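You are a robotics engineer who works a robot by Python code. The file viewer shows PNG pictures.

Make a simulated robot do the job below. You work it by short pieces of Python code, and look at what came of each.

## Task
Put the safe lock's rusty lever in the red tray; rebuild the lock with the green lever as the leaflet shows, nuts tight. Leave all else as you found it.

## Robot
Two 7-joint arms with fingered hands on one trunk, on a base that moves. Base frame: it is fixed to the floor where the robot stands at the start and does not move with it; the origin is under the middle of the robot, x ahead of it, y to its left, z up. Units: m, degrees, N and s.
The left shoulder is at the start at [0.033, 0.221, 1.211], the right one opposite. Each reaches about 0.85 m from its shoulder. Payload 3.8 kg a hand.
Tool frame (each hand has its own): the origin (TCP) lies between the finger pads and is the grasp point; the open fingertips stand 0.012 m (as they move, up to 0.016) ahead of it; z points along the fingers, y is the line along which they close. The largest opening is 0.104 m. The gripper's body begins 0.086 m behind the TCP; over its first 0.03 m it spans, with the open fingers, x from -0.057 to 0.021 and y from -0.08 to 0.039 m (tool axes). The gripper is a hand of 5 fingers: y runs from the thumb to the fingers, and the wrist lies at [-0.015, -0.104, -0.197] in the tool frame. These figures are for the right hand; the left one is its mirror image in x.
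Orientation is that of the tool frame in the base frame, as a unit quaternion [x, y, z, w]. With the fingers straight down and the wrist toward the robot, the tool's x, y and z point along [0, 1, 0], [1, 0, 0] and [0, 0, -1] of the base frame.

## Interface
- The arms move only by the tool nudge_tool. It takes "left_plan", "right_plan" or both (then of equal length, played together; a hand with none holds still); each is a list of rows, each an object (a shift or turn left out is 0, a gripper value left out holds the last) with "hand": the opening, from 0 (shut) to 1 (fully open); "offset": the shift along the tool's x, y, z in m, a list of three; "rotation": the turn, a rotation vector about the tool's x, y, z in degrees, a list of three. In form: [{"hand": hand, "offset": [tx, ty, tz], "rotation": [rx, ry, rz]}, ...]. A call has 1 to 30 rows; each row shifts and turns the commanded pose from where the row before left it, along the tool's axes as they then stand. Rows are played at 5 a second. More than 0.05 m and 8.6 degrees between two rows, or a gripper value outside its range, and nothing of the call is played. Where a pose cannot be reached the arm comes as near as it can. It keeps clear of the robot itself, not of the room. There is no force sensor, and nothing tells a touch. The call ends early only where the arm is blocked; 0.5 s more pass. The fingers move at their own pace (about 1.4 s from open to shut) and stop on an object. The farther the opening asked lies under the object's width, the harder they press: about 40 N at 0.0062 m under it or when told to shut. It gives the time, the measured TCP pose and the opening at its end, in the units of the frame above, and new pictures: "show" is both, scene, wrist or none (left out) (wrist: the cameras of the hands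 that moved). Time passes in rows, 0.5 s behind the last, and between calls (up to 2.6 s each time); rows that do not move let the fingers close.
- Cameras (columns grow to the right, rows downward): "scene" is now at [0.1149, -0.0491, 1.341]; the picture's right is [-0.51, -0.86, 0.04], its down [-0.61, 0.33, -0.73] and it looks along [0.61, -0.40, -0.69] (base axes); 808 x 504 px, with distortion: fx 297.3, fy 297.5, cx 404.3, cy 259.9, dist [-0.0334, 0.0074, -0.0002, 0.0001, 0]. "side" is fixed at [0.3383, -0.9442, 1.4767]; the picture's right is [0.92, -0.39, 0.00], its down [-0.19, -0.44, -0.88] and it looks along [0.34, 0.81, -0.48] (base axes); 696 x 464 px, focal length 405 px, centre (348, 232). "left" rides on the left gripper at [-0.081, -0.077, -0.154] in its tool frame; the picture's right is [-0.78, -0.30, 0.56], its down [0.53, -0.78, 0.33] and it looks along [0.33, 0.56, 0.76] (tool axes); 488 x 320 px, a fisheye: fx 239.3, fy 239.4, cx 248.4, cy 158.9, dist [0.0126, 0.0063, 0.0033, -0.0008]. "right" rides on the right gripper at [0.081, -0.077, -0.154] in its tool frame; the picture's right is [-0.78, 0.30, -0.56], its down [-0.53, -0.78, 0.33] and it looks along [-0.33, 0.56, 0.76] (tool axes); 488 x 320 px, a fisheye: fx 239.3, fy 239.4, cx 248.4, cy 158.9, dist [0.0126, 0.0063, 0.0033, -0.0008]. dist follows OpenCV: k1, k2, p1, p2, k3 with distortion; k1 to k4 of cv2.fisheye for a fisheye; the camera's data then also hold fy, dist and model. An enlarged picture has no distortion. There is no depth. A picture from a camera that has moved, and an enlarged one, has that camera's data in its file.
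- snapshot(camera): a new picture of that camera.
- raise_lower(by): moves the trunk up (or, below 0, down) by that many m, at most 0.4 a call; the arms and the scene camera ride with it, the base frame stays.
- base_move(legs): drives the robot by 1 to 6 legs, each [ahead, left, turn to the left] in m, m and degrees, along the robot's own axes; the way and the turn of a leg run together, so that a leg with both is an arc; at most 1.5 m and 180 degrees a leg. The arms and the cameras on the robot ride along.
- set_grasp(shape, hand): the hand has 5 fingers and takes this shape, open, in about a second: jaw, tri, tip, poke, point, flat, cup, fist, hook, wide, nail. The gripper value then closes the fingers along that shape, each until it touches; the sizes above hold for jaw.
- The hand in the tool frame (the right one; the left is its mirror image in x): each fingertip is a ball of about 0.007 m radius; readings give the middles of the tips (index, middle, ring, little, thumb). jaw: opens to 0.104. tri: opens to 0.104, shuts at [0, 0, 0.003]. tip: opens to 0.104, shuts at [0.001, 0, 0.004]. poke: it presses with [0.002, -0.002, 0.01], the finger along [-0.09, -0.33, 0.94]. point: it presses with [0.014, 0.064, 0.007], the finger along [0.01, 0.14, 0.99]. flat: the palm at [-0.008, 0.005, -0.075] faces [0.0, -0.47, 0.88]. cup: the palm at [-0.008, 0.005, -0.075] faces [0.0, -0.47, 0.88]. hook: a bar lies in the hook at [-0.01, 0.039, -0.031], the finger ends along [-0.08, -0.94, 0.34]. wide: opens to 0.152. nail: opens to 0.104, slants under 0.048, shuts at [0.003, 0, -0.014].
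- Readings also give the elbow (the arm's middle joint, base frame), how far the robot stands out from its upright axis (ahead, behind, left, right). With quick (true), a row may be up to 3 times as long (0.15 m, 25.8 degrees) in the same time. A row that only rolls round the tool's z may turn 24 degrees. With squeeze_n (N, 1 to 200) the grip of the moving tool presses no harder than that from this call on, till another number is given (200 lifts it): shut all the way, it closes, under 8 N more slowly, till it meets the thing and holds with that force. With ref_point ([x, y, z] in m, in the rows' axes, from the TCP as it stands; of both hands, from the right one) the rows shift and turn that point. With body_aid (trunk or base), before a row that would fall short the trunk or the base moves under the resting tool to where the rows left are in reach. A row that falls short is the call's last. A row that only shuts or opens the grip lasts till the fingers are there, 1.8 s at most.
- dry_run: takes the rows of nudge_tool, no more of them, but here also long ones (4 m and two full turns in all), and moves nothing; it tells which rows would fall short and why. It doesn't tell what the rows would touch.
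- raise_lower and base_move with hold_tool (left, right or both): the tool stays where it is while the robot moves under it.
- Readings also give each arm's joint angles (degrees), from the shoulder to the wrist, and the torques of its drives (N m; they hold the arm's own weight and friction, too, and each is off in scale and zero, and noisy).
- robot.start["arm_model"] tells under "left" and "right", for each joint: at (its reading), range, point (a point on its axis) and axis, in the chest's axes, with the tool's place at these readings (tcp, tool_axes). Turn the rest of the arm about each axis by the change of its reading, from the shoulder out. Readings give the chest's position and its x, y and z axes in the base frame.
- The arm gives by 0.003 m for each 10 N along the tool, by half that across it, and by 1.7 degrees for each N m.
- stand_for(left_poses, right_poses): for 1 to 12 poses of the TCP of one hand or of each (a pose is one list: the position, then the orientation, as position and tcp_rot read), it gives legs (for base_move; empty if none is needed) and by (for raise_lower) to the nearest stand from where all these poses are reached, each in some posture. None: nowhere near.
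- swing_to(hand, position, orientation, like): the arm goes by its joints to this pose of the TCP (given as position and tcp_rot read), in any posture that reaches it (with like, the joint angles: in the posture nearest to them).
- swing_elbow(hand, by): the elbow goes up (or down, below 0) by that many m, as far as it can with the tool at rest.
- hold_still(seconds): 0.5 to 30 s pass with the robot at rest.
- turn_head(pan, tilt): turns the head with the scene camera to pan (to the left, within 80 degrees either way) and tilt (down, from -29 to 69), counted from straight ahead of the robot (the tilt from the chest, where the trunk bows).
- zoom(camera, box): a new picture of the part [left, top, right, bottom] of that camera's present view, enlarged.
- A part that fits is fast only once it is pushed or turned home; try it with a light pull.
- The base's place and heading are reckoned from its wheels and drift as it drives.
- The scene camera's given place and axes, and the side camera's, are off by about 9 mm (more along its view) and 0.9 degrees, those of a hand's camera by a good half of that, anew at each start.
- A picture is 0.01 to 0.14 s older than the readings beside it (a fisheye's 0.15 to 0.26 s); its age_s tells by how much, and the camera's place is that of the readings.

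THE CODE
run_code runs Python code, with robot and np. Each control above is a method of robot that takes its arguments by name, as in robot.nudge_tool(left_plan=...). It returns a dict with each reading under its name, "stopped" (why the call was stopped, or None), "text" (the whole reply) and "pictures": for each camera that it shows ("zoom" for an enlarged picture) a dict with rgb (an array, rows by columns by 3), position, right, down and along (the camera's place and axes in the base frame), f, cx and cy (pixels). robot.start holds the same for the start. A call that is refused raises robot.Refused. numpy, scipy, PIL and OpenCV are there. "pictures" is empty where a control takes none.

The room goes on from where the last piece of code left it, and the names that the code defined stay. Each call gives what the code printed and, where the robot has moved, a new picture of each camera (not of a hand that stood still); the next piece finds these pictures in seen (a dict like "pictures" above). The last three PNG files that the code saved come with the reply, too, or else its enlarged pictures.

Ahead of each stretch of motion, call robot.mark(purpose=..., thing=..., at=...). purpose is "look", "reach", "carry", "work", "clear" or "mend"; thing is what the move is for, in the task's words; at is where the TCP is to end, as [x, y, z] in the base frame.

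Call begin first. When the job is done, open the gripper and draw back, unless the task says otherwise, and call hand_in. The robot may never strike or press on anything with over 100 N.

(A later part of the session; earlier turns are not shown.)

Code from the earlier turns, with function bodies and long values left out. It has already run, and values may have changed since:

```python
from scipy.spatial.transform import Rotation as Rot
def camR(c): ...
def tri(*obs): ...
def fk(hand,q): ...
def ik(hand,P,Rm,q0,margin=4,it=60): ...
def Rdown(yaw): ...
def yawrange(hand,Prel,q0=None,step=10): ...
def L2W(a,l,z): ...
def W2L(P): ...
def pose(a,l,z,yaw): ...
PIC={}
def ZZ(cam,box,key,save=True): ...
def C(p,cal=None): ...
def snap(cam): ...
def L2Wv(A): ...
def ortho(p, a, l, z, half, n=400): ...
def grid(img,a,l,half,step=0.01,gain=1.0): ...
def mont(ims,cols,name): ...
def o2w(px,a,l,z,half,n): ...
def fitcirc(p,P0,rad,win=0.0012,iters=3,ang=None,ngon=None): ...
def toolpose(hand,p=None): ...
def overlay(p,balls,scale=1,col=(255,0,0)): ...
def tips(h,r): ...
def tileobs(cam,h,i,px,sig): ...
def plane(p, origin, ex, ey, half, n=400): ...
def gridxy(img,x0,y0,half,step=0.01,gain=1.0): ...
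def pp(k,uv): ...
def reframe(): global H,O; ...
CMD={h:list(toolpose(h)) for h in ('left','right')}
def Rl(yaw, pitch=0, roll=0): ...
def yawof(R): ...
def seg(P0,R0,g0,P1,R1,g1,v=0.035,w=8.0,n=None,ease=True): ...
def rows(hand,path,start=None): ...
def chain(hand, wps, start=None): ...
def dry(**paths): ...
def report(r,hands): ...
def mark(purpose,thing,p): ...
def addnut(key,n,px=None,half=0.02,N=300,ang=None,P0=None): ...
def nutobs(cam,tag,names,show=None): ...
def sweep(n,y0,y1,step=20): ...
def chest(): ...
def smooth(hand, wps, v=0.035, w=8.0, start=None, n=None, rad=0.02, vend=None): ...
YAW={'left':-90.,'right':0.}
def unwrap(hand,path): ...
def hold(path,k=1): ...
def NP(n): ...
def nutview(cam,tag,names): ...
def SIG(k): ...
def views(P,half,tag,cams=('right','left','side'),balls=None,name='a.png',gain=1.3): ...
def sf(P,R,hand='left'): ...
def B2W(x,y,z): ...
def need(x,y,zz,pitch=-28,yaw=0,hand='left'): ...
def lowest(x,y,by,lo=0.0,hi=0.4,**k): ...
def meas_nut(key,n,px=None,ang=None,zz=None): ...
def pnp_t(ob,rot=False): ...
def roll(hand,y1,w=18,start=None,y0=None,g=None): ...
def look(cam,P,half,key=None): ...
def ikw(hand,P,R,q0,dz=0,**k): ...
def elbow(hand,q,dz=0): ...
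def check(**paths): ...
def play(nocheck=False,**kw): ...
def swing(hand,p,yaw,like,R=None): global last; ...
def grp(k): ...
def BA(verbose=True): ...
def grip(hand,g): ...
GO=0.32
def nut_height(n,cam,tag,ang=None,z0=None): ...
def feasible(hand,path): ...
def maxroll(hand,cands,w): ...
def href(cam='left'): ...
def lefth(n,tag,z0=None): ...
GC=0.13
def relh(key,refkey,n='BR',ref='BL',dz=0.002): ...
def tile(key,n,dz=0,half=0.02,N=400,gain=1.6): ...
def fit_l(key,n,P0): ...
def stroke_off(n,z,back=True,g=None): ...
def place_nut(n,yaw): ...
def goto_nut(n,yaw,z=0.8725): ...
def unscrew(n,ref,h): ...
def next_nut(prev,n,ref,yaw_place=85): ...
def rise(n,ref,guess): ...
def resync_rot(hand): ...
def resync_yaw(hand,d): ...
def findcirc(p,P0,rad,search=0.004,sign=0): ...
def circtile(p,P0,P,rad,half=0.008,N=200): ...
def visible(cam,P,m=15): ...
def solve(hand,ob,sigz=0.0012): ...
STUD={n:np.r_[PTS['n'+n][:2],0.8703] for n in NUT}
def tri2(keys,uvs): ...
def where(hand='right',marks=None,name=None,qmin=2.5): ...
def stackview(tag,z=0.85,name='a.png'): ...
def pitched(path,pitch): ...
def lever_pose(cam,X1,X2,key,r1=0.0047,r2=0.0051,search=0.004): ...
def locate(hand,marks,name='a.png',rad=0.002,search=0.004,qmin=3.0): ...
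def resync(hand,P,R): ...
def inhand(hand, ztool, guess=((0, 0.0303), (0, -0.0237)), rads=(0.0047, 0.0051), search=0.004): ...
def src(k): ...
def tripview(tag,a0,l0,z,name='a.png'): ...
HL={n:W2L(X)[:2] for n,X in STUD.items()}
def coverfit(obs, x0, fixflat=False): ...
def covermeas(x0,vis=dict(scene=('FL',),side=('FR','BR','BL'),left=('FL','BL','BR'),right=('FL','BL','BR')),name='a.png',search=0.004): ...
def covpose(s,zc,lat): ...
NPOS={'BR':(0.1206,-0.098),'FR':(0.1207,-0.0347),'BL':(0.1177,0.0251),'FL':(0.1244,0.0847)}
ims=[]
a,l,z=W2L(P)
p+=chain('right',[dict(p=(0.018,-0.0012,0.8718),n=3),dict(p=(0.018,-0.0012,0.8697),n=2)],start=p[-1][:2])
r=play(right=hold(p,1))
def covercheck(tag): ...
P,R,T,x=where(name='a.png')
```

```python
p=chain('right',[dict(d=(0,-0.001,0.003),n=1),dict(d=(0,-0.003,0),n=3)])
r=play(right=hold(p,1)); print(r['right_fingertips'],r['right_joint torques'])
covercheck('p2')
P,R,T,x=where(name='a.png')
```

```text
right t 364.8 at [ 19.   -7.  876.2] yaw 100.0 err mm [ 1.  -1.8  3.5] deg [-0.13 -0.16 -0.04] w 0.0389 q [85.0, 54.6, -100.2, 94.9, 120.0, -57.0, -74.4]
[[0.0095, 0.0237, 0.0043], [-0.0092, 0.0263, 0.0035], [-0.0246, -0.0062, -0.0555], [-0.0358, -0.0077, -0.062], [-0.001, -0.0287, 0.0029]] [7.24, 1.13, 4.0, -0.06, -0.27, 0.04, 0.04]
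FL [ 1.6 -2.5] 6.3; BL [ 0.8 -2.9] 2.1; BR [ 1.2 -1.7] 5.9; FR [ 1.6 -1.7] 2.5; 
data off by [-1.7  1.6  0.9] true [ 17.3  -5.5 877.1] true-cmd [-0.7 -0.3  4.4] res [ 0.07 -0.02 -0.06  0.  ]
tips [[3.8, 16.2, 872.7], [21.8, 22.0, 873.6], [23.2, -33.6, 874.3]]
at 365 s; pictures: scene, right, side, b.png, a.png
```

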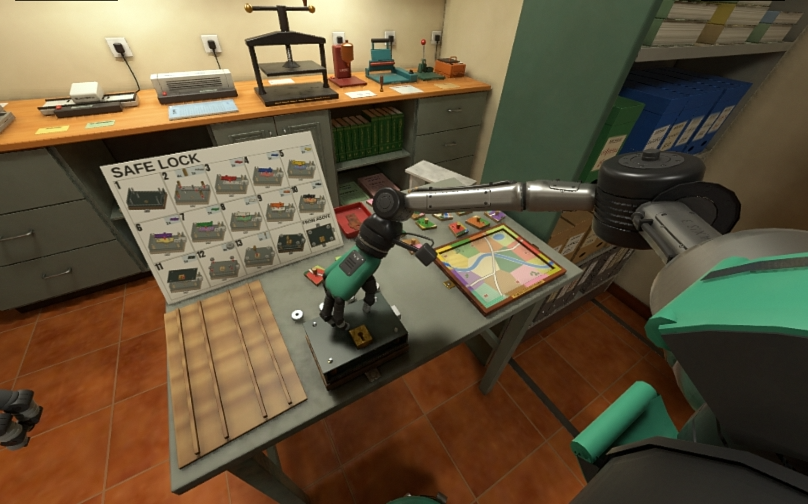

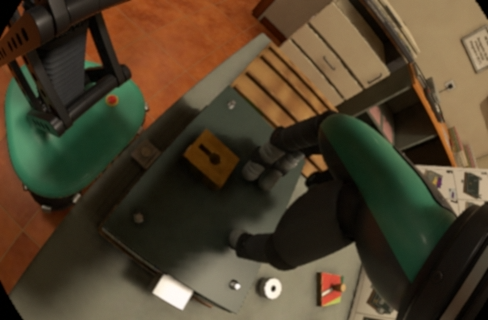

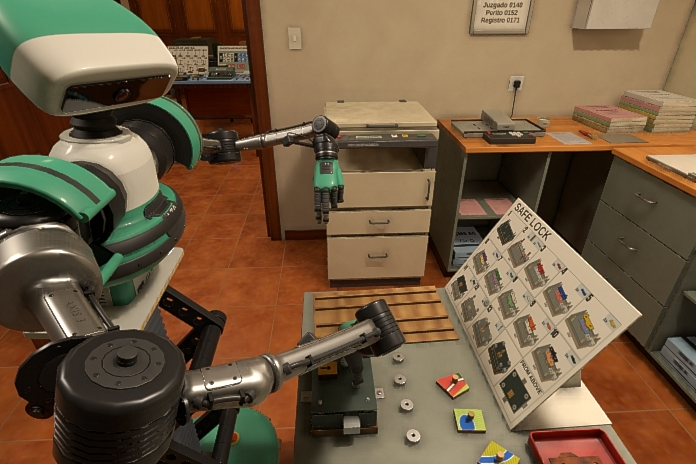

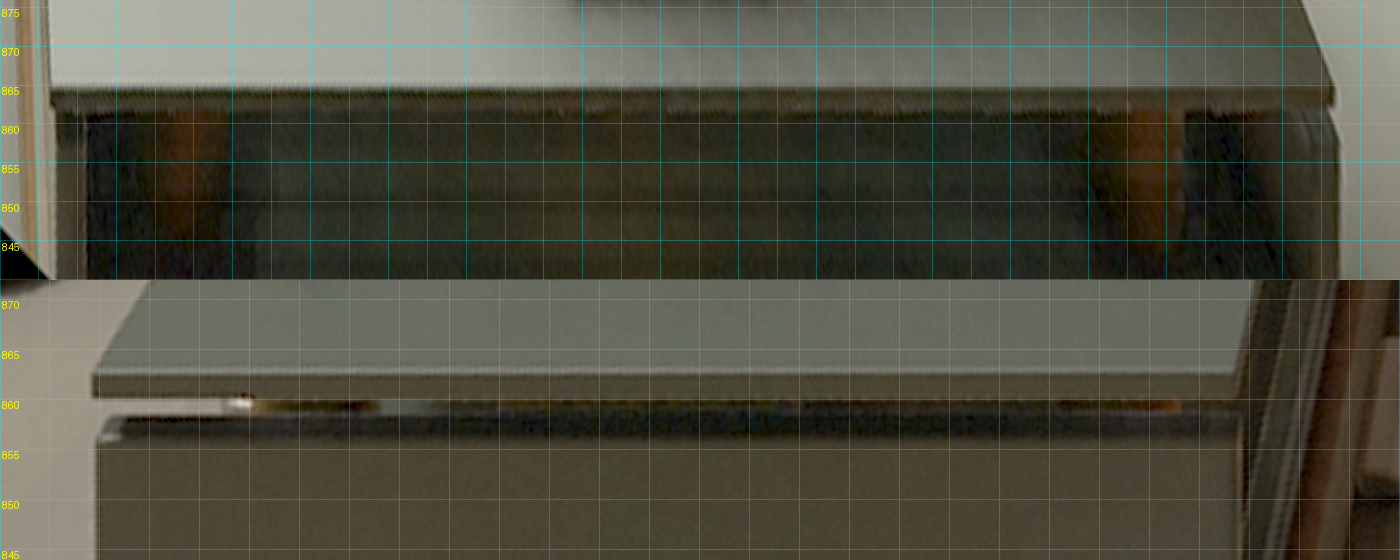

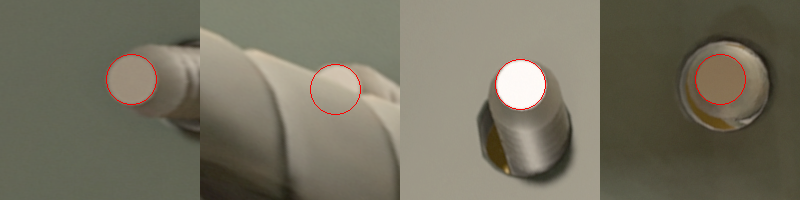

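```python
mark("mend","cover of the safe lock, not yet down on its seat",(-0.0275,0.0,0.8775))
a,l,z=W2L(CMD['right'][0])
p=smooth('right',[((a,l,0.897),100,None,0.015),((-0.027,0.0013,0.897),90,0.46,0.02),((-0.027,0.0013,0.8778),90,0.46,0.01)])
r=play(right=hold(p,2)); print(r['right_fingertips'],r['right_joint torques'])
P,R,T,x=where(name='a.png')
views(L2W(-0.0275,0,0.875),0.05,'cv5',cams=('right','left','scene','side'),gain=1.6,name='c.png')
```

```text
right t 367.1 at [-25.9  -5.3 877.9] yaw 90.3 err mm [ 1.1 -6.6  0.1] deg [0.09 0.17 0.29] w 0.0465 q [87.1, 63.5, -104.3, 110.1, 112.3, -47.2, -58.7]
[[0.0098, 0.0302, 0.0033], [-0.0076, 0.0296, 0.0039], [-0.0246, -0.0062, -0.0555], [-0.0358, -0.0077, -0.062], [0.0001, -0.0315, 0.0028]] [7.58, -0.11, 7.03, 0.68, 0.63, 0.58, 0.04]
FL [ 1.1 -3. ] 7.2; BL [-0.3  3.9] 2.2; BR [ 1.  -2.8] 6.6; FR [ 1.2 -2.9] 5.7; 
data off by [-1.2  2.8  0.2] true [-27.1  -2.5 878.1] true-cmd [-0.1 -3.8  0.3] res [ 0.02  0.03  0.03  0.03 -0.05 -0.08]
tips [[-37.1, 27.6, 874.8], [-19.7, 27.1, 874.1], [-27.1, -34.0, 875.2]]
at 367 s; pictures: scene, right, side, a.png, c.png
```

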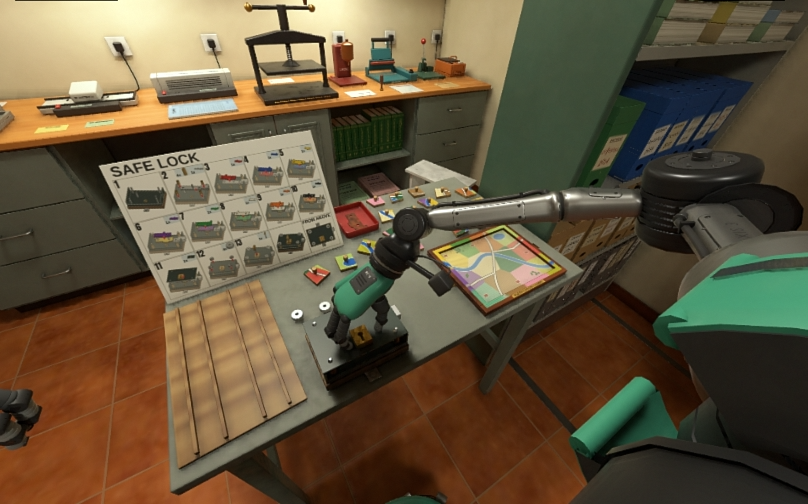

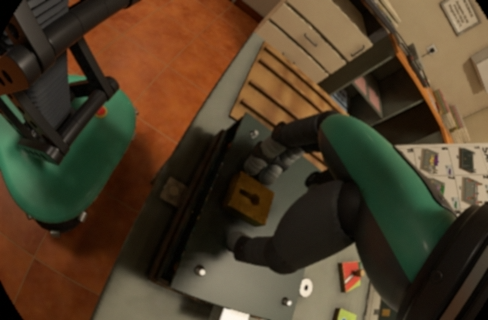

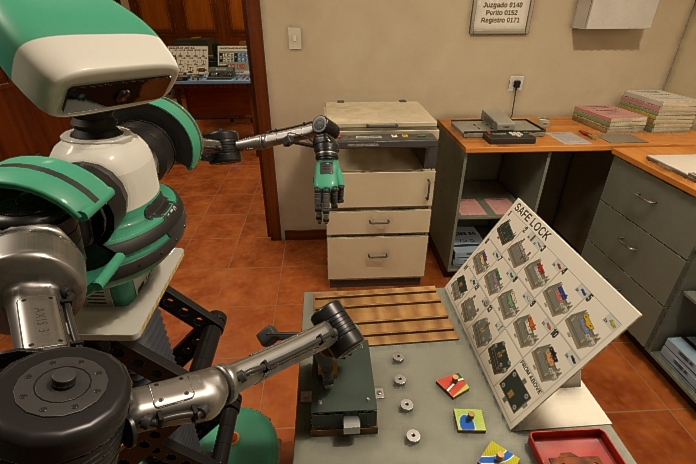

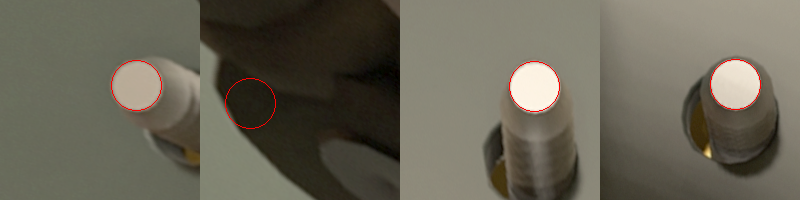

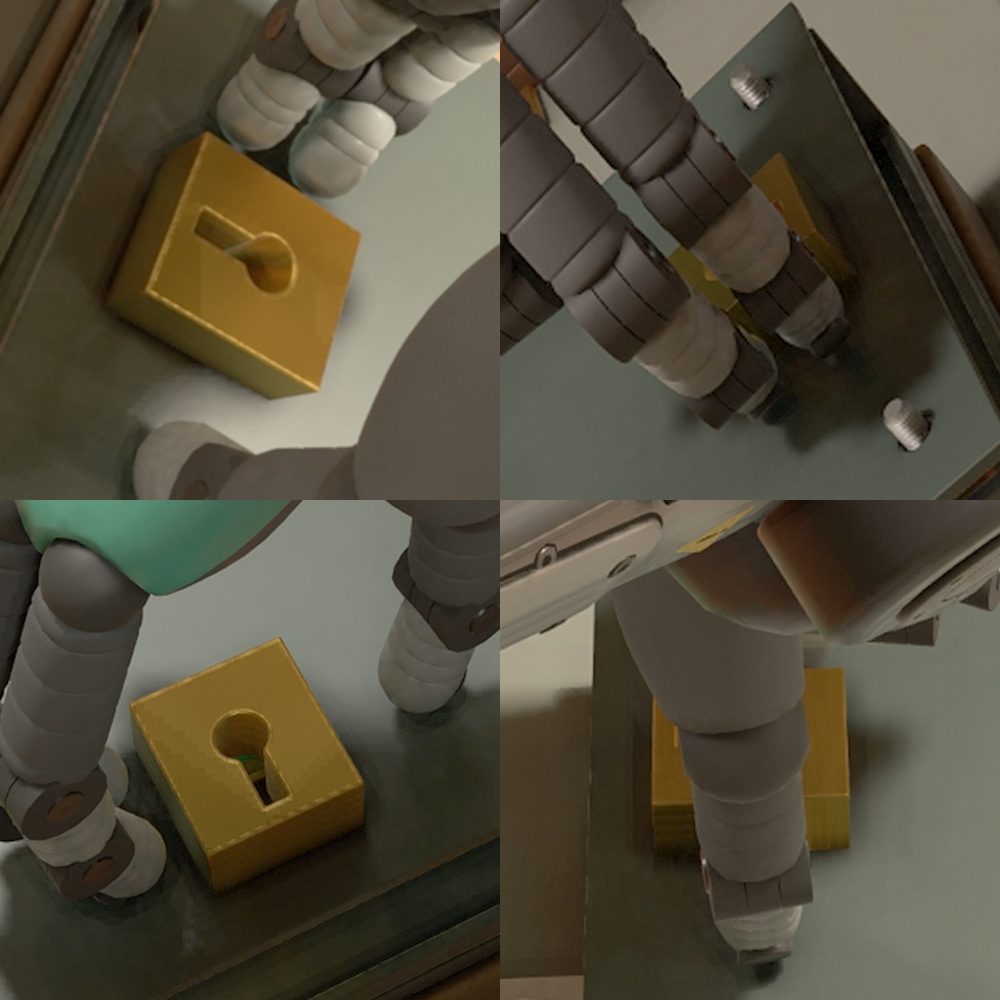

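```python
r=play(right=hold(chain('right',[dict(d=(0,0.0021,-0.0008),n=1),dict(g=0.22,n=1)]),2),squeeze_n=12); print(r['right_fingertips'],r['right_joint torques'])
P,R,T,x=where(name='a.png')
covercheck('p3')
def blkview():
    snap('scene'); p=look('scene',L2W(-0.0275,0,0.877),0.03); return [grid(ortho(p,-0.0275,0,z,0.022,700),-0.0275,0,0.022,0.002,gain=1.0) for z in (0.878,0.875)]
mont(blkview(),2,'c.png')
```

```text
right t 368.8 at [-25.7  -1.8 876.5] yaw 90.4 err mm [ 1.3 -5.2 -0.5] deg [0.04 0.11 0.4 ] w 0.0293 q [87.0, 63.2, -104.3, 110.1, 112.0, -47.0, -58.5]
[[0.0075, 0.0217, 0.0035], [-0.009, 0.0214, 0.0029], [-0.0255, -0.0068, -0.0622], [-0.0357, -0.0065, -0.0687], [0.0002, -0.0194, 0.0013]] [8.28, -0.02, 7.28, 0.45, 0.63, 0.62, 0.14]
FL [ 1.2 -1.8] 6.1; BL [-0.8  1. ] 2.3; BR [ 1.  -1.1] 6.6; FR [ 1.5 -1.2] 5.8; 
data off by [-1.7  1.1  0.7] true [-27.4  -0.7 877.2] true-cmd [-0.4 -4.1  0.2] res [ 0.15  0.01 -0.03  0.06 -0.08 -0.11]
tips [[-35.1, 21.0, 873.7], [-18.6, 20.8, 874.3], [-27.5, -20.1, 875.9]]
at 369 s; pictures: scene, right, side, a.png, b.png, c.png
```

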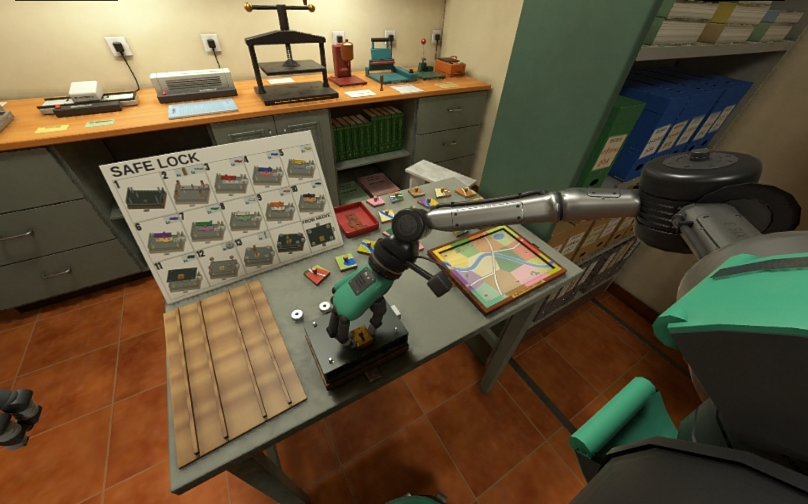

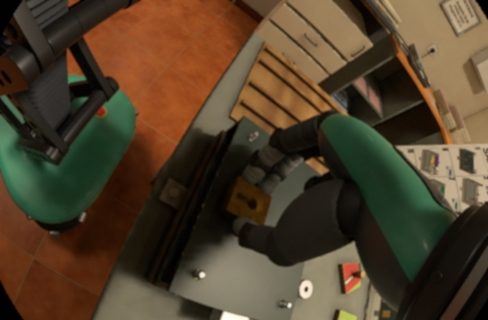

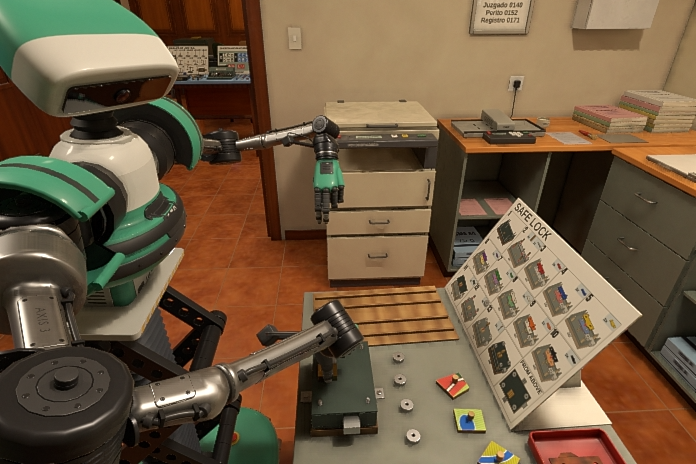

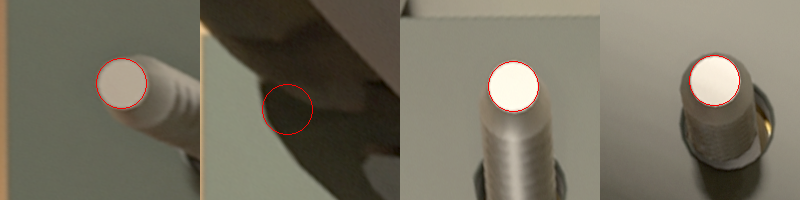

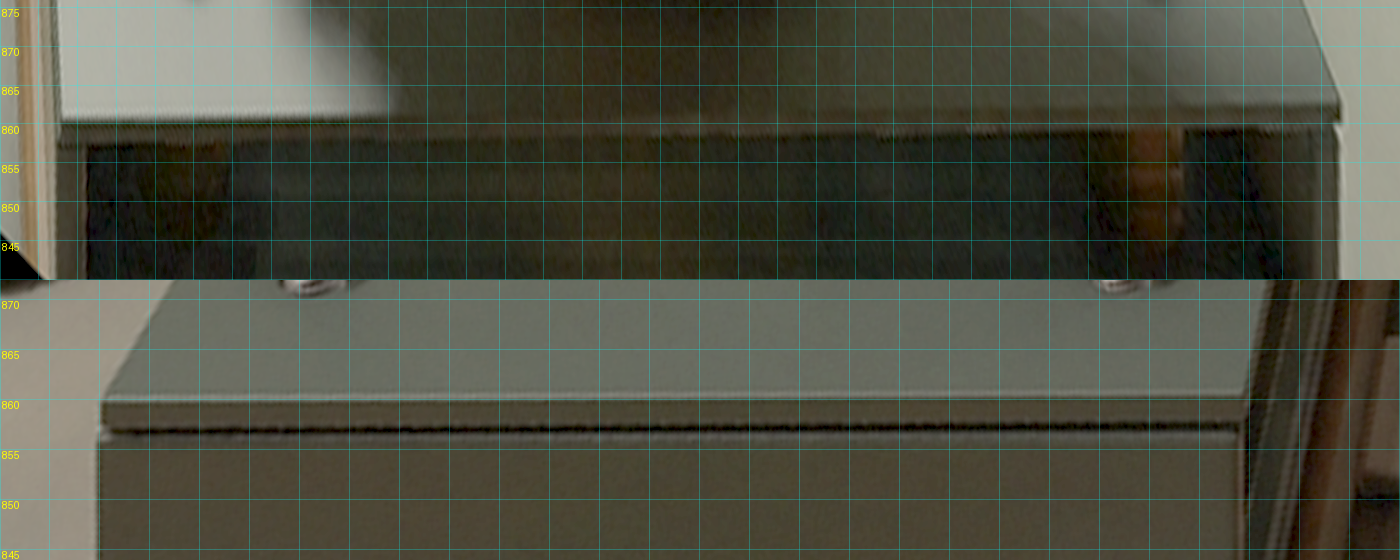

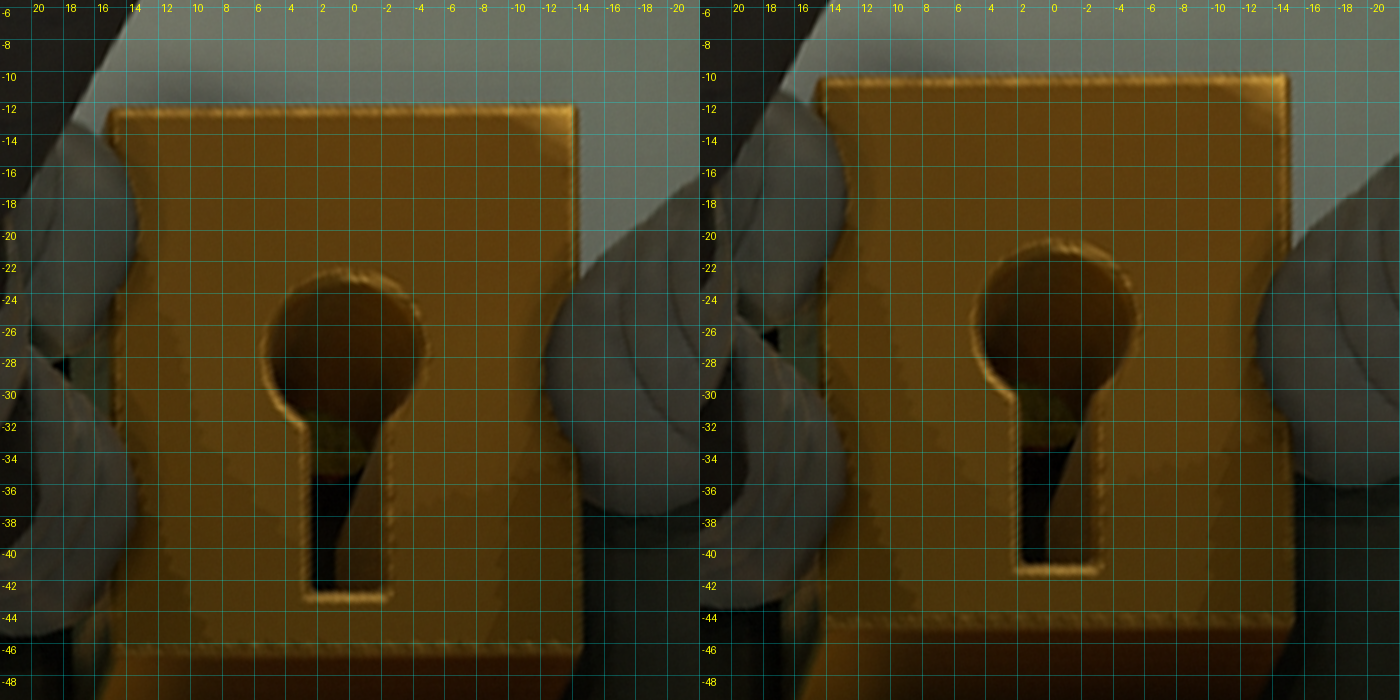

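```python
mark("work","cover of the safe lock, pressed home",(-0.0275,0.0,0.876))
r=play(right=hold(chain('right',[dict(d=(0,0.0003,-0.0012),yaw=89.4,n=1)]),1),quiet=True)
CMD['right'][0]=CMD['right'][0]+x*0+(P-L2W(-0.027,0.0034,0.877))   # carry the measured offset into my book-keeping
print(W2L(CMD['right'][0]))
mark("clear","cover of the safe lock",(-0.0275,0.0,0.9))
play(quiet=True,right=grip('right',0.44))
a,l,z=W2L(CMD['right'][0]); na,nl=NPOS['BR']
mark("reach","first nut",(na,nl,0.812))
p=smooth('right',[((a,l,0.90),None,None,0.015),((na,nl,0.897),98,0.36),((na,nl,0.828),100,0.36,0.025)])
r=play(right=hold(p,2))
NM={'n'+n:(L2W(*NPOS[n],0.812),0.0035) for n in NPOS}
P,R,T,x=where(marks={'nBR':NM['nBR'],**STUD},name='a.png',qmin=2.8); print(yawof(R))
covercheck('p4'); mont(blkview(),2,'c.png')
```

```text
[-0.0274 -0.0004  0.876 ]
right t 373.8 at [121.1 -99.2 826.7] yaw 99.9 err mm [ 0.5 -1.2 -1.3] deg [ 0.03 -0.09 -0.12] w 0.0367 q [77.4, 38.3, -94.7, 49.1, 128.9, -72.9, -101.4]
nBR [ 1.1 -2.1] 2.6; BL [ 1.2 -3.1] 4.0; BR [ 1.2 -2.1] 6.4; 
data off by [-1.1  1.2  0.8] true [120.1 -98.  827.5] true-cmd [-0.5 -0.  -0.5] res [-0.03 -0.02  0.03  0.01]
tips [[108.1, -73.4, 823.2], [124.4, -70.8, 823.2], [124.5, -125.4, 824.1]]
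99.87564002938967
at 374 s; pictures: scene, right, side, a.png, b.png, c.png
```

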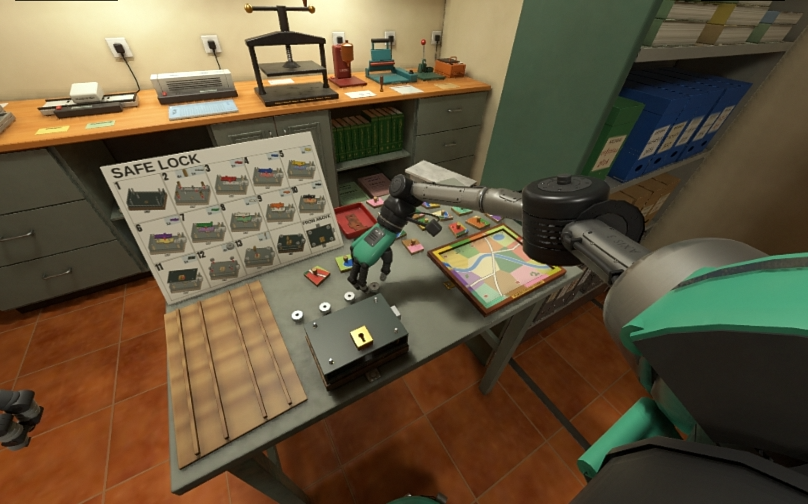

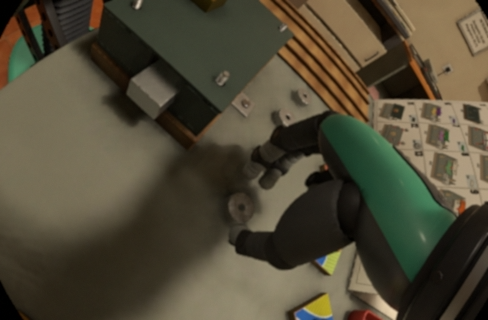

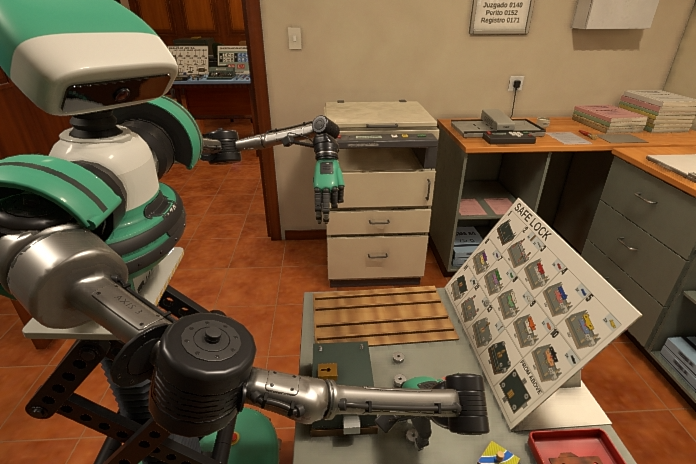

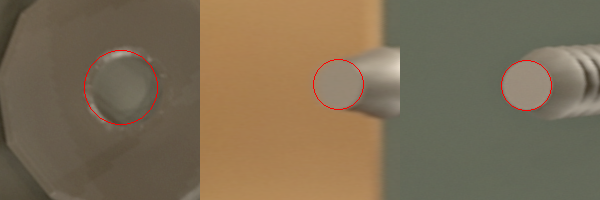

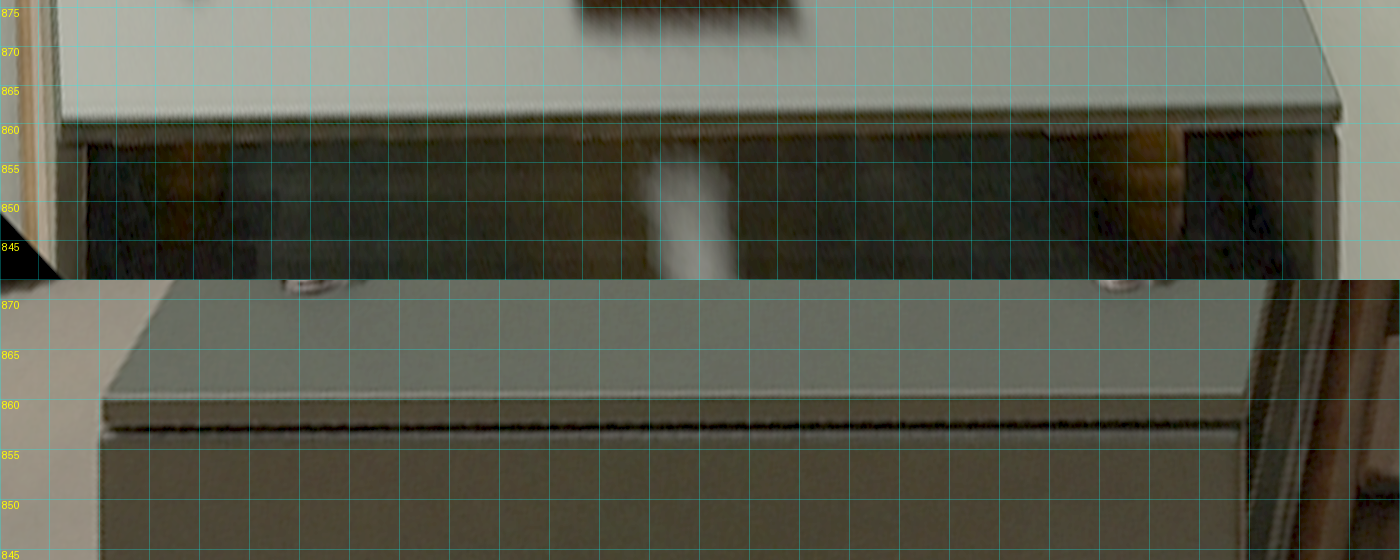

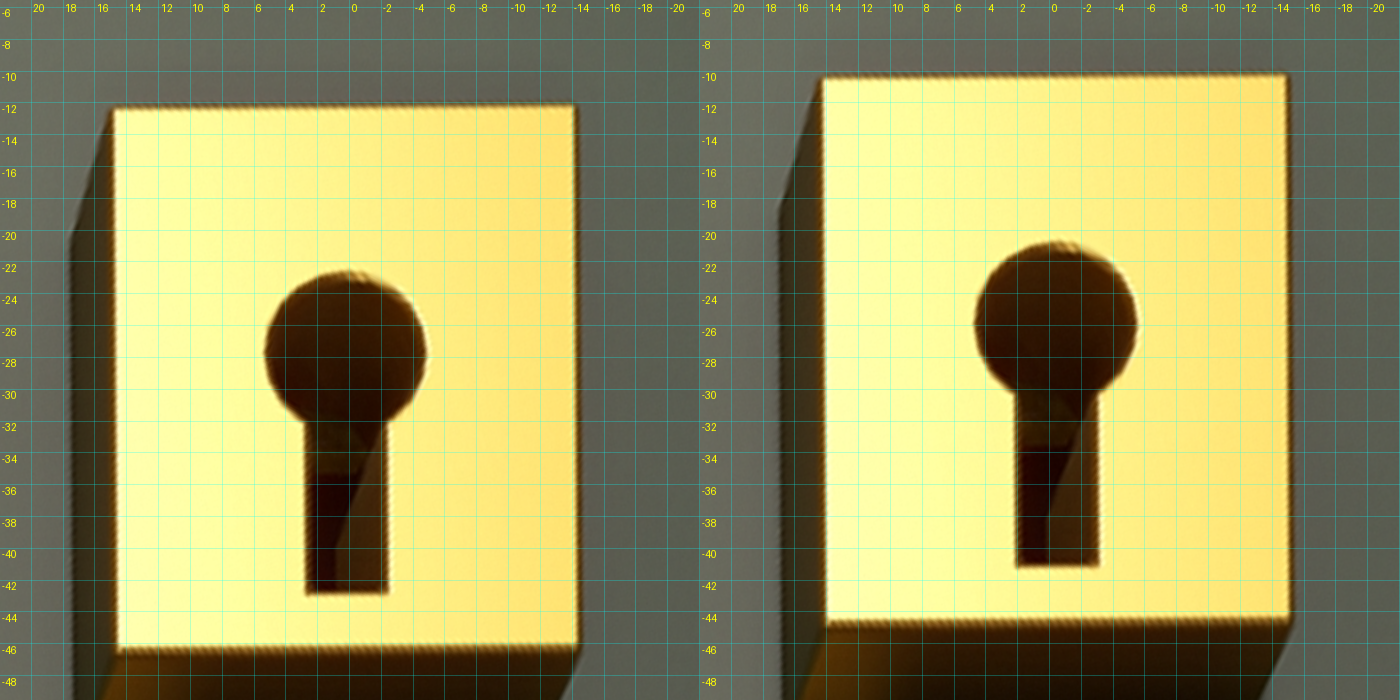

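```python
snap('right'); zr=look('right',L2W(0,-0.082,0.858),0.07,'covonr2')
mont([gridxy(plane(PIC[k],(0,-0.082,0.858),(1,0,0),(0,0,1),0.07,1400),0,0.858,0.07,0.005,gain=1.9)[550:850] for k in ('covonr','covonr2')],1,'b.png')
ims=[]
for n in ('FL','BL','BR','FR'):
    a,l=HL[n]; p=look('scene',L2W(a,l,0.861),0.012); ims.append(grid(ortho(p,a,l,0.861,0.007,350),a,l,0.007,0.002,gain=1.5))
mont(ims,4,'a.png')
```

```text
at 374 s; pictures: b.png, a.png
```

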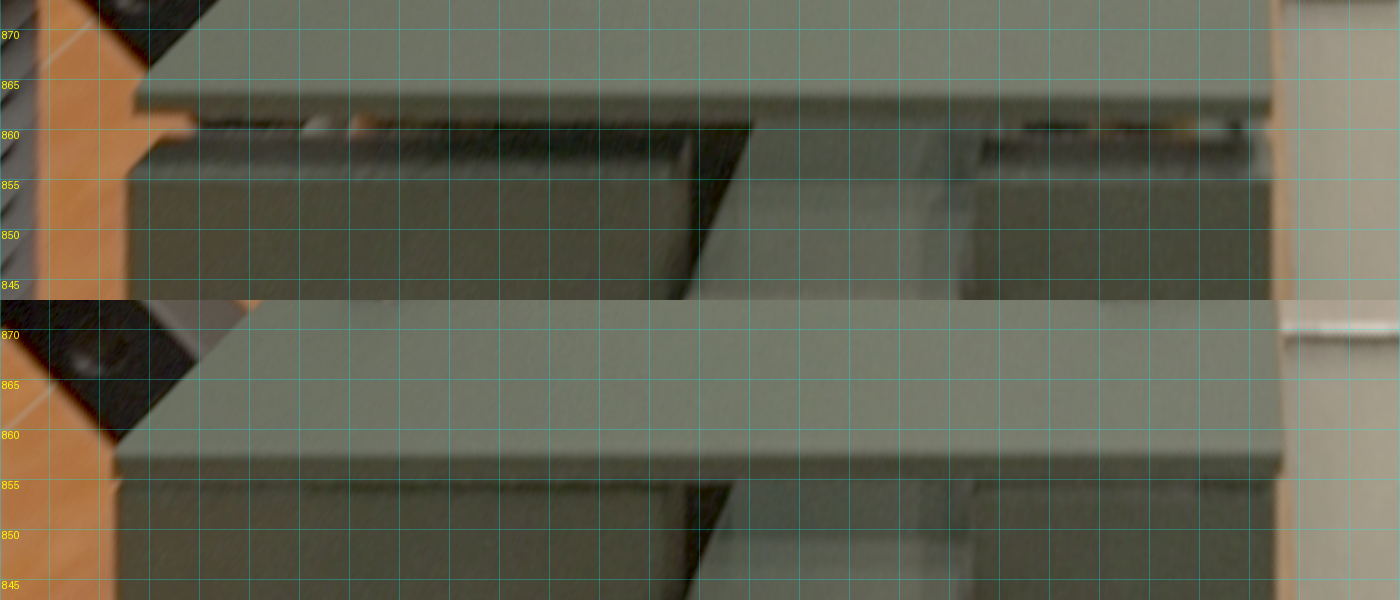

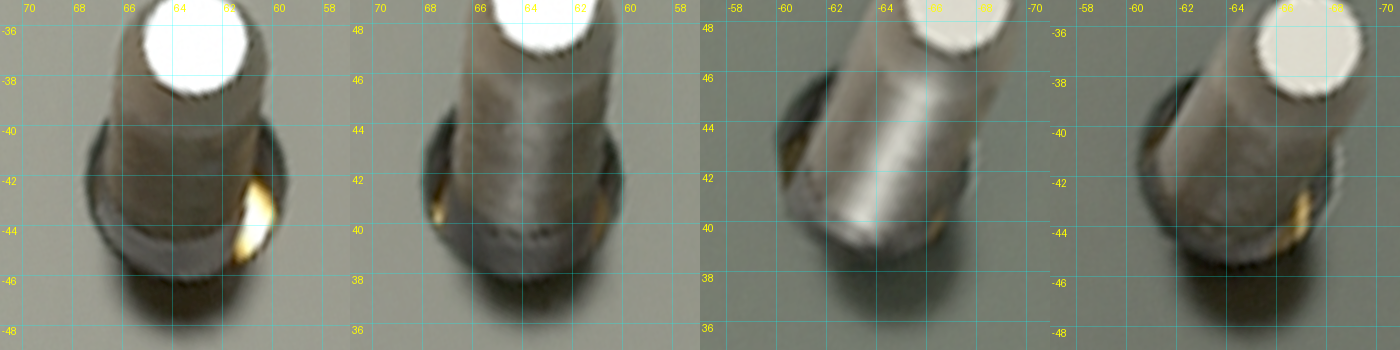

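```python
def take_nut(n,P,yaw=200):
    CMD['right'][0]=P.copy(); na,nl=NPOS[n]; y0=YAW['right']
    r=play(right=chain('right',[dict(p=(na,nl,0.8128),v=0.007),dict(g=GC,n=1)]),squeeze_n=10,quiet=True); print(r['right_gripper_width'],r['right_fingertips'])
    a,l=HL[n]; mark("carry",f"nut onto its stud",(a,l,0.877))
    for yy in (yaw,yaw-10,yaw-20,yaw-30):
        p=smooth('right',[((na,nl,0.825),y0,None,0.008),((na,nl,0.895),y0+(yy-y0)*0.35,None,0.02),((a,l,0.897),yy-6,None,0.02),((a,l,0.8875),yy,None,0.008)],w=8.2)
        if feasible('right',p): break
    r=play(right=hold(p,2)); print(r['right_fingertips'])
def nut_over(n,tag):
    P,R,T,x=where(marks={k:v for k,v in STUD.items() if k!=n},name='a.png',qmin=3.0)
    a,l,z=W2L(P); X=L2W(a,l,z-0.0008); ims=[]
    for cam in ('right','scene','side','left'):
        snap(cam); p=look(cam,X,0.025,f'{tag}_{cam}')
        sh=x if cam=='right' else 0*x
        Q,q=findcirc(p,X-sh,0.0035,0.004); ims.append(circtile(p,X-sh,Q,0.0035,half=0.02,N=350)); print(cam,'nut - stud',np.round((W2L(Q+sh)-W2L(STUD[n]))*1000,1),round(q,1))
    mont(ims,4,'b.png'); views(X,0.045,tag,cams=('right','left','scene','side'),gain=1.6,name='c.png')
    return P,R
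take_nut('BR',P)
P,R=nut_over('BR','nb1')
```

```text
0.0184 [[0.0095, 0.0163, 0.0036], [-0.0097, 0.0152, 0.0031], [-0.0245, -0.0071, -0.0598], [-0.0367, -0.0067, -0.0657], [-0.0003, -0.0157, 0.0018]]
right t 379.9 at [ 43.2 -63.3 887.3] yaw -160.0 err mm [ 1.3  0.6 -0.2] deg [ 0.12  0.19 -0.02] w 0.018 q [91.0, 29.2, -106.7, 69.1, 106.3, -106.8, -160.3]
[[0.0095, 0.0163, 0.0036], [-0.0083, 0.0136, 0.0029], [-0.0248, -0.0041, -0.0651], [-0.0369, -0.0052, -0.0707], [0.0014, -0.0161, 0.0029]]
FL [0.7 4. ] 2.2; BL [ 1.7 -0.9] 4.2; FR [3.1 2.2] 2.0; 
data off by [-1.2  0.1  0.8] true [ 42.  -63.2 888.1] true-cmd [0.1 0.7 0.6] res [ 0.01 -0.01]
tips [[29.9, -77.7, 884.6], [26.4, -60.1, 885.3], [57.6, -59.0, 885.2]]
right nut - stud [ 0.2 -1.2 17. ] 3.4
scene nut - stud [-3.3  4.2 17. ] 1.8
side nut - stud [ 0.5 -1.6 17. ] 2.8
left nut - stud [ 3.6 -0.8 17. ] 2.2
at 380 s; pictures: scene, right, side, a.png, b.png, c.png
```

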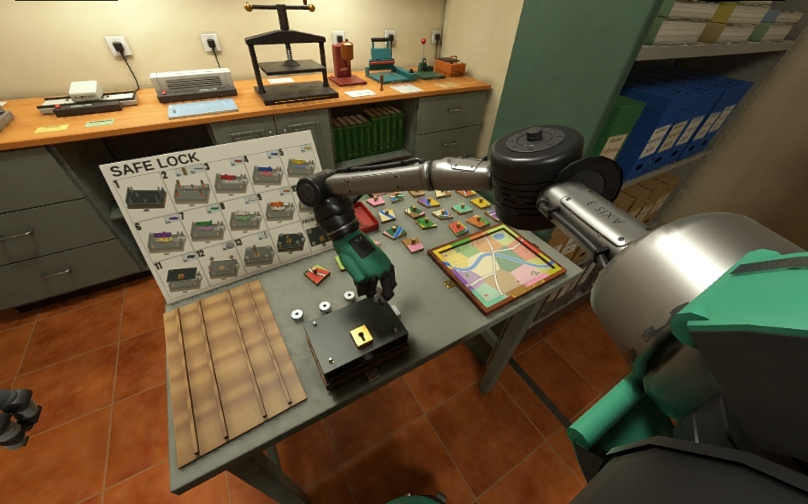

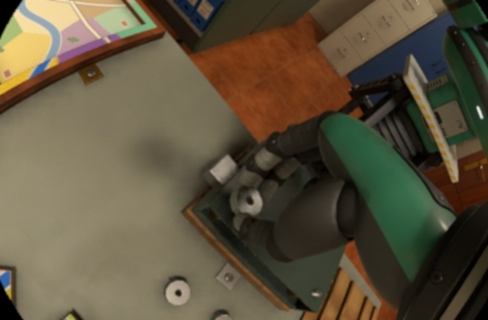

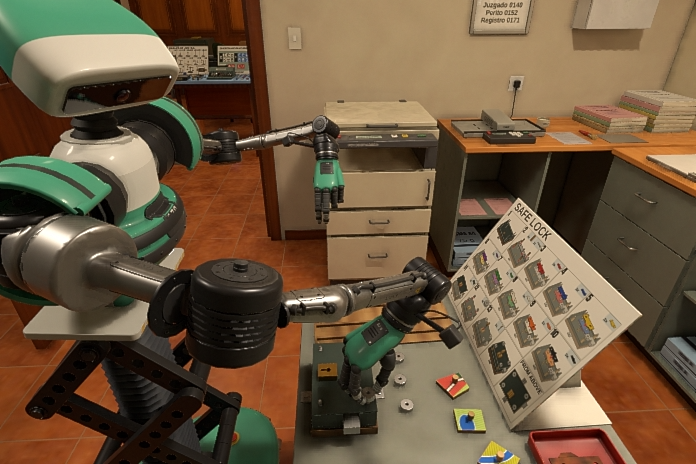

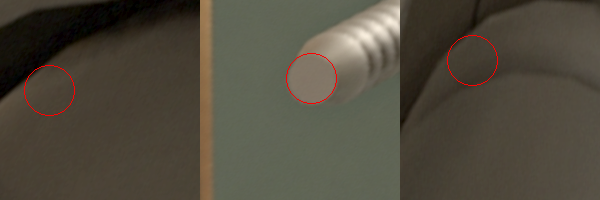

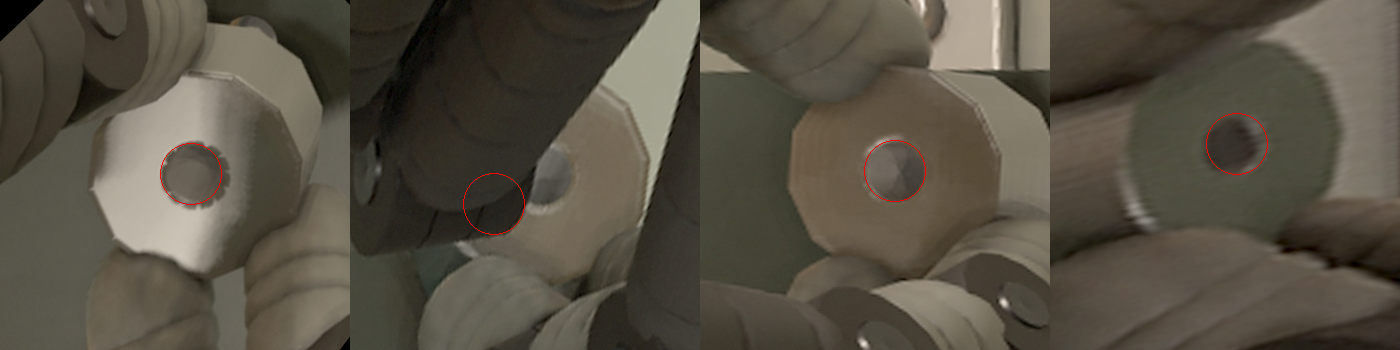

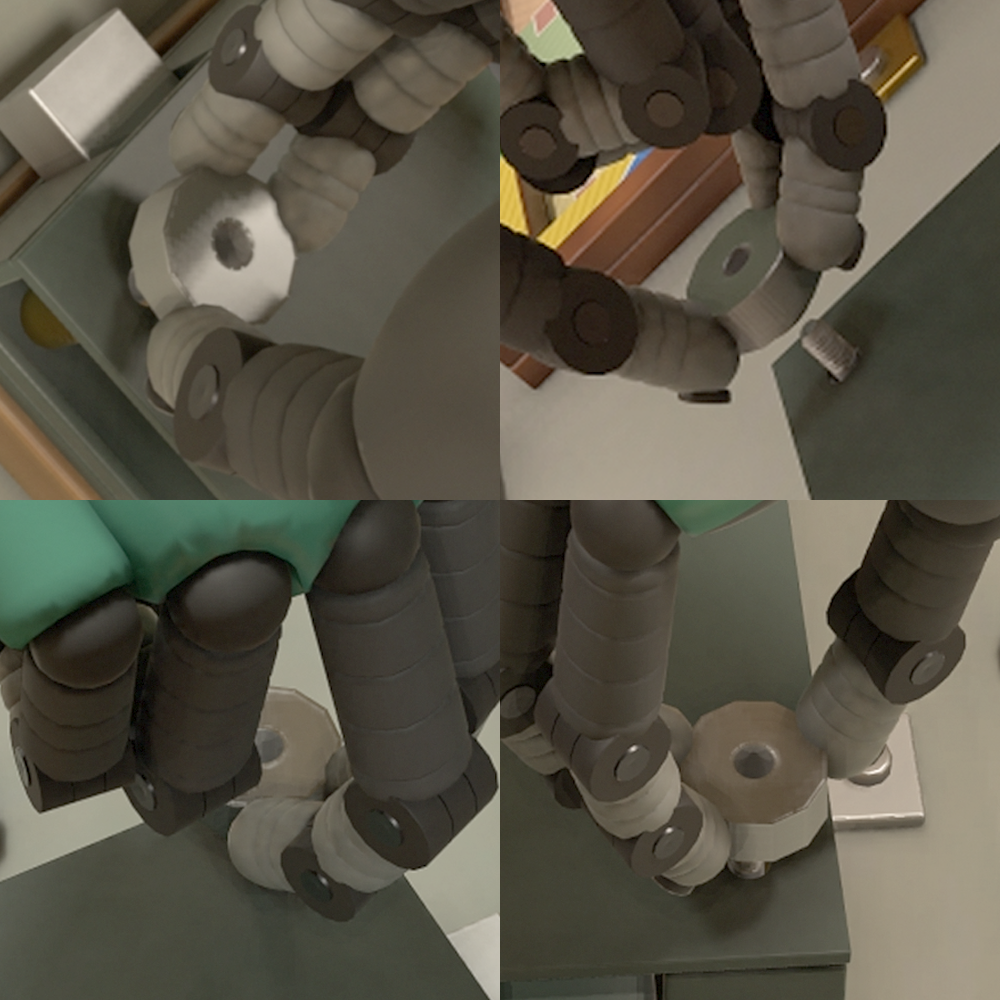

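```python
ON={n:0 for n in HL}
def screw_path(axis,e,y0,y1,z0,z1,g,w=18):
    D=y1-y0; n=max(1,int(np.ceil(abs(D)/w+1.0-1e-6))); wts=np.ones(n) if n<=2 else np.r_[0.5,np.ones(n-2),0.5]; s=np.cumsum(wts)/wts.sum()
    out=[]
    for t in s:
        ee=Rot.from_euler('z',D*t,degrees=True).apply([*e,0])
        out.append((L2W(axis[0]+ee[0],axis[1]+ee[1],z0+(z1-z0)*t),Rl(y0+D*t),g))
    return out
def side_h(n,z0,tag,cam='side'):
    snap(cam); X=L2W(*HL[n],z0); p=look(cam,X,0.022,f'{tag}_{cam}_{n}'); Q,q=findcirc(p,X,0.0035,0.003); c=C(p); d=Q-c['position']; Xc=X-c['position']; s=(Xc[:2]@d[:2])/(d[:2]@d[:2]); Z_=c['position']+s*d
    print(cam,n,'top',np.round(W2L(Z_)*1000,2),'across',round((W2L(Z_)-W2L(X))[0]*1000,2),'q',round(q,1)); return Z_[2],circtile(p,X,Q,0.0035,half=0.016,N=400)
AX={}
def first_turn(n,off,ztop,tcp_true):
    # off: nut - stud (a,l); ztop: the nut's top now
    c=W2L(CMD['right'][0]); e=(W2L(tcp_true)[:2]-(HL[n]+off))        # TCP - nut
    c1=c+np.r_[-np.array(off),0.8757-ztop]; AX[n]=c1[:2]-e; y0=YAW['right']
    p=chain('right',[dict(p=(c1[0],c1[1],c[2]-0.003),n=1),dict(p=tuple(c1),v=0.004)])
    r=play(right=p,quiet=True); print('set',r['right_fingertips'],r['right_joint torques'])
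    mark("work","nut screwed onto its stud",(*HL[n],0.876))
    for y1 in (-40,-30,-20,-10):
        p=screw_path(AX[n],e,y0,y1,c1[2],c1[2]-0.0007,GC)
        if feasible('right',p): break
    r=play(right=p); ON[n]+=y0-y1; print(r['right_fingertips'],r['right_joint torques'])
    return c1[2]-0.0007
def wind_back(n,z,to=200):
    y0=YAW['right']; a,l,z0=W2L(CMD['right'][0])
    for y1 in (to,to-10,to-20,to-30):
        p=screw_path(AX[n],(0,0),y0,y1,z0,z,GO,w=22)
        p=[(P_+(L2W(a,l,0)-L2W(*AX[n],0))*max(0,1-(i+1)/3),R_,g_) for i,(P_,R_,g_) in enumerate(p)]
        p=grip('right',GO)+p
        if feasible('right',p): break
    return play(right=p,quiet=True)
z=first_turn('BR',np.array([0.0004,-0.0015]),0.8873,P)
wind_back('BR',z-0.0003)
h,im=side_h('BR',0.8753,'on1'); mont([im],1,'a.png')
P,R,T,x=where(marks={k:v for k,v in STUD.items() if k=='BL'},name=None)
```

```text
set [[0.0095, 0.0163, 0.0036], [-0.0092, 0.0141, 0.0022], [-0.0248, -0.0041, -0.0651], [-0.0369, -0.0052, -0.0707], [0.0014, -0.0161, 0.0029]] [11.67, -0.45, 5.99, -1.11, -0.3, -0.35, 0.12]
right t 384.6 at [ 41.2 -66.2 875.6] yaw -39.6 err mm [ 1.2 -0.2  0.4] deg [ 0.31 -0.67  0.39] w 0.0163 q [80.5, 54.1, -98.7, 118.2, 37.2, -88.4, 111.7]
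[[0.0087, 0.0151, 0.0052], [-0.0091, 0.0131, 0.0026], [-0.0248, -0.0041, -0.0651], [-0.0369, -0.0052, -0.0707], [-0.0016, -0.0164, 0.0032]] [8.28, -0.17, 7.24, 0.49, -1.02, 0.13, 0.18]
side BR top [ 42.02 -63.94 875.57] across 0.12 q 2.7
BL [ 0.5 -0.6] 3.6; 
data off by [-0.3  0.2  0.4] true [ 43.  -63.3 876.9] true-cmd [1.3 1.3 2. ] res [ 0.01 -0.  ]
tips [[25.1, -79.7, 873.3], [18.4, -64.0, 873.6], [66.6, -54.3, 874.5]]
at 389 s; pictures: scene, right, side, a.png
```

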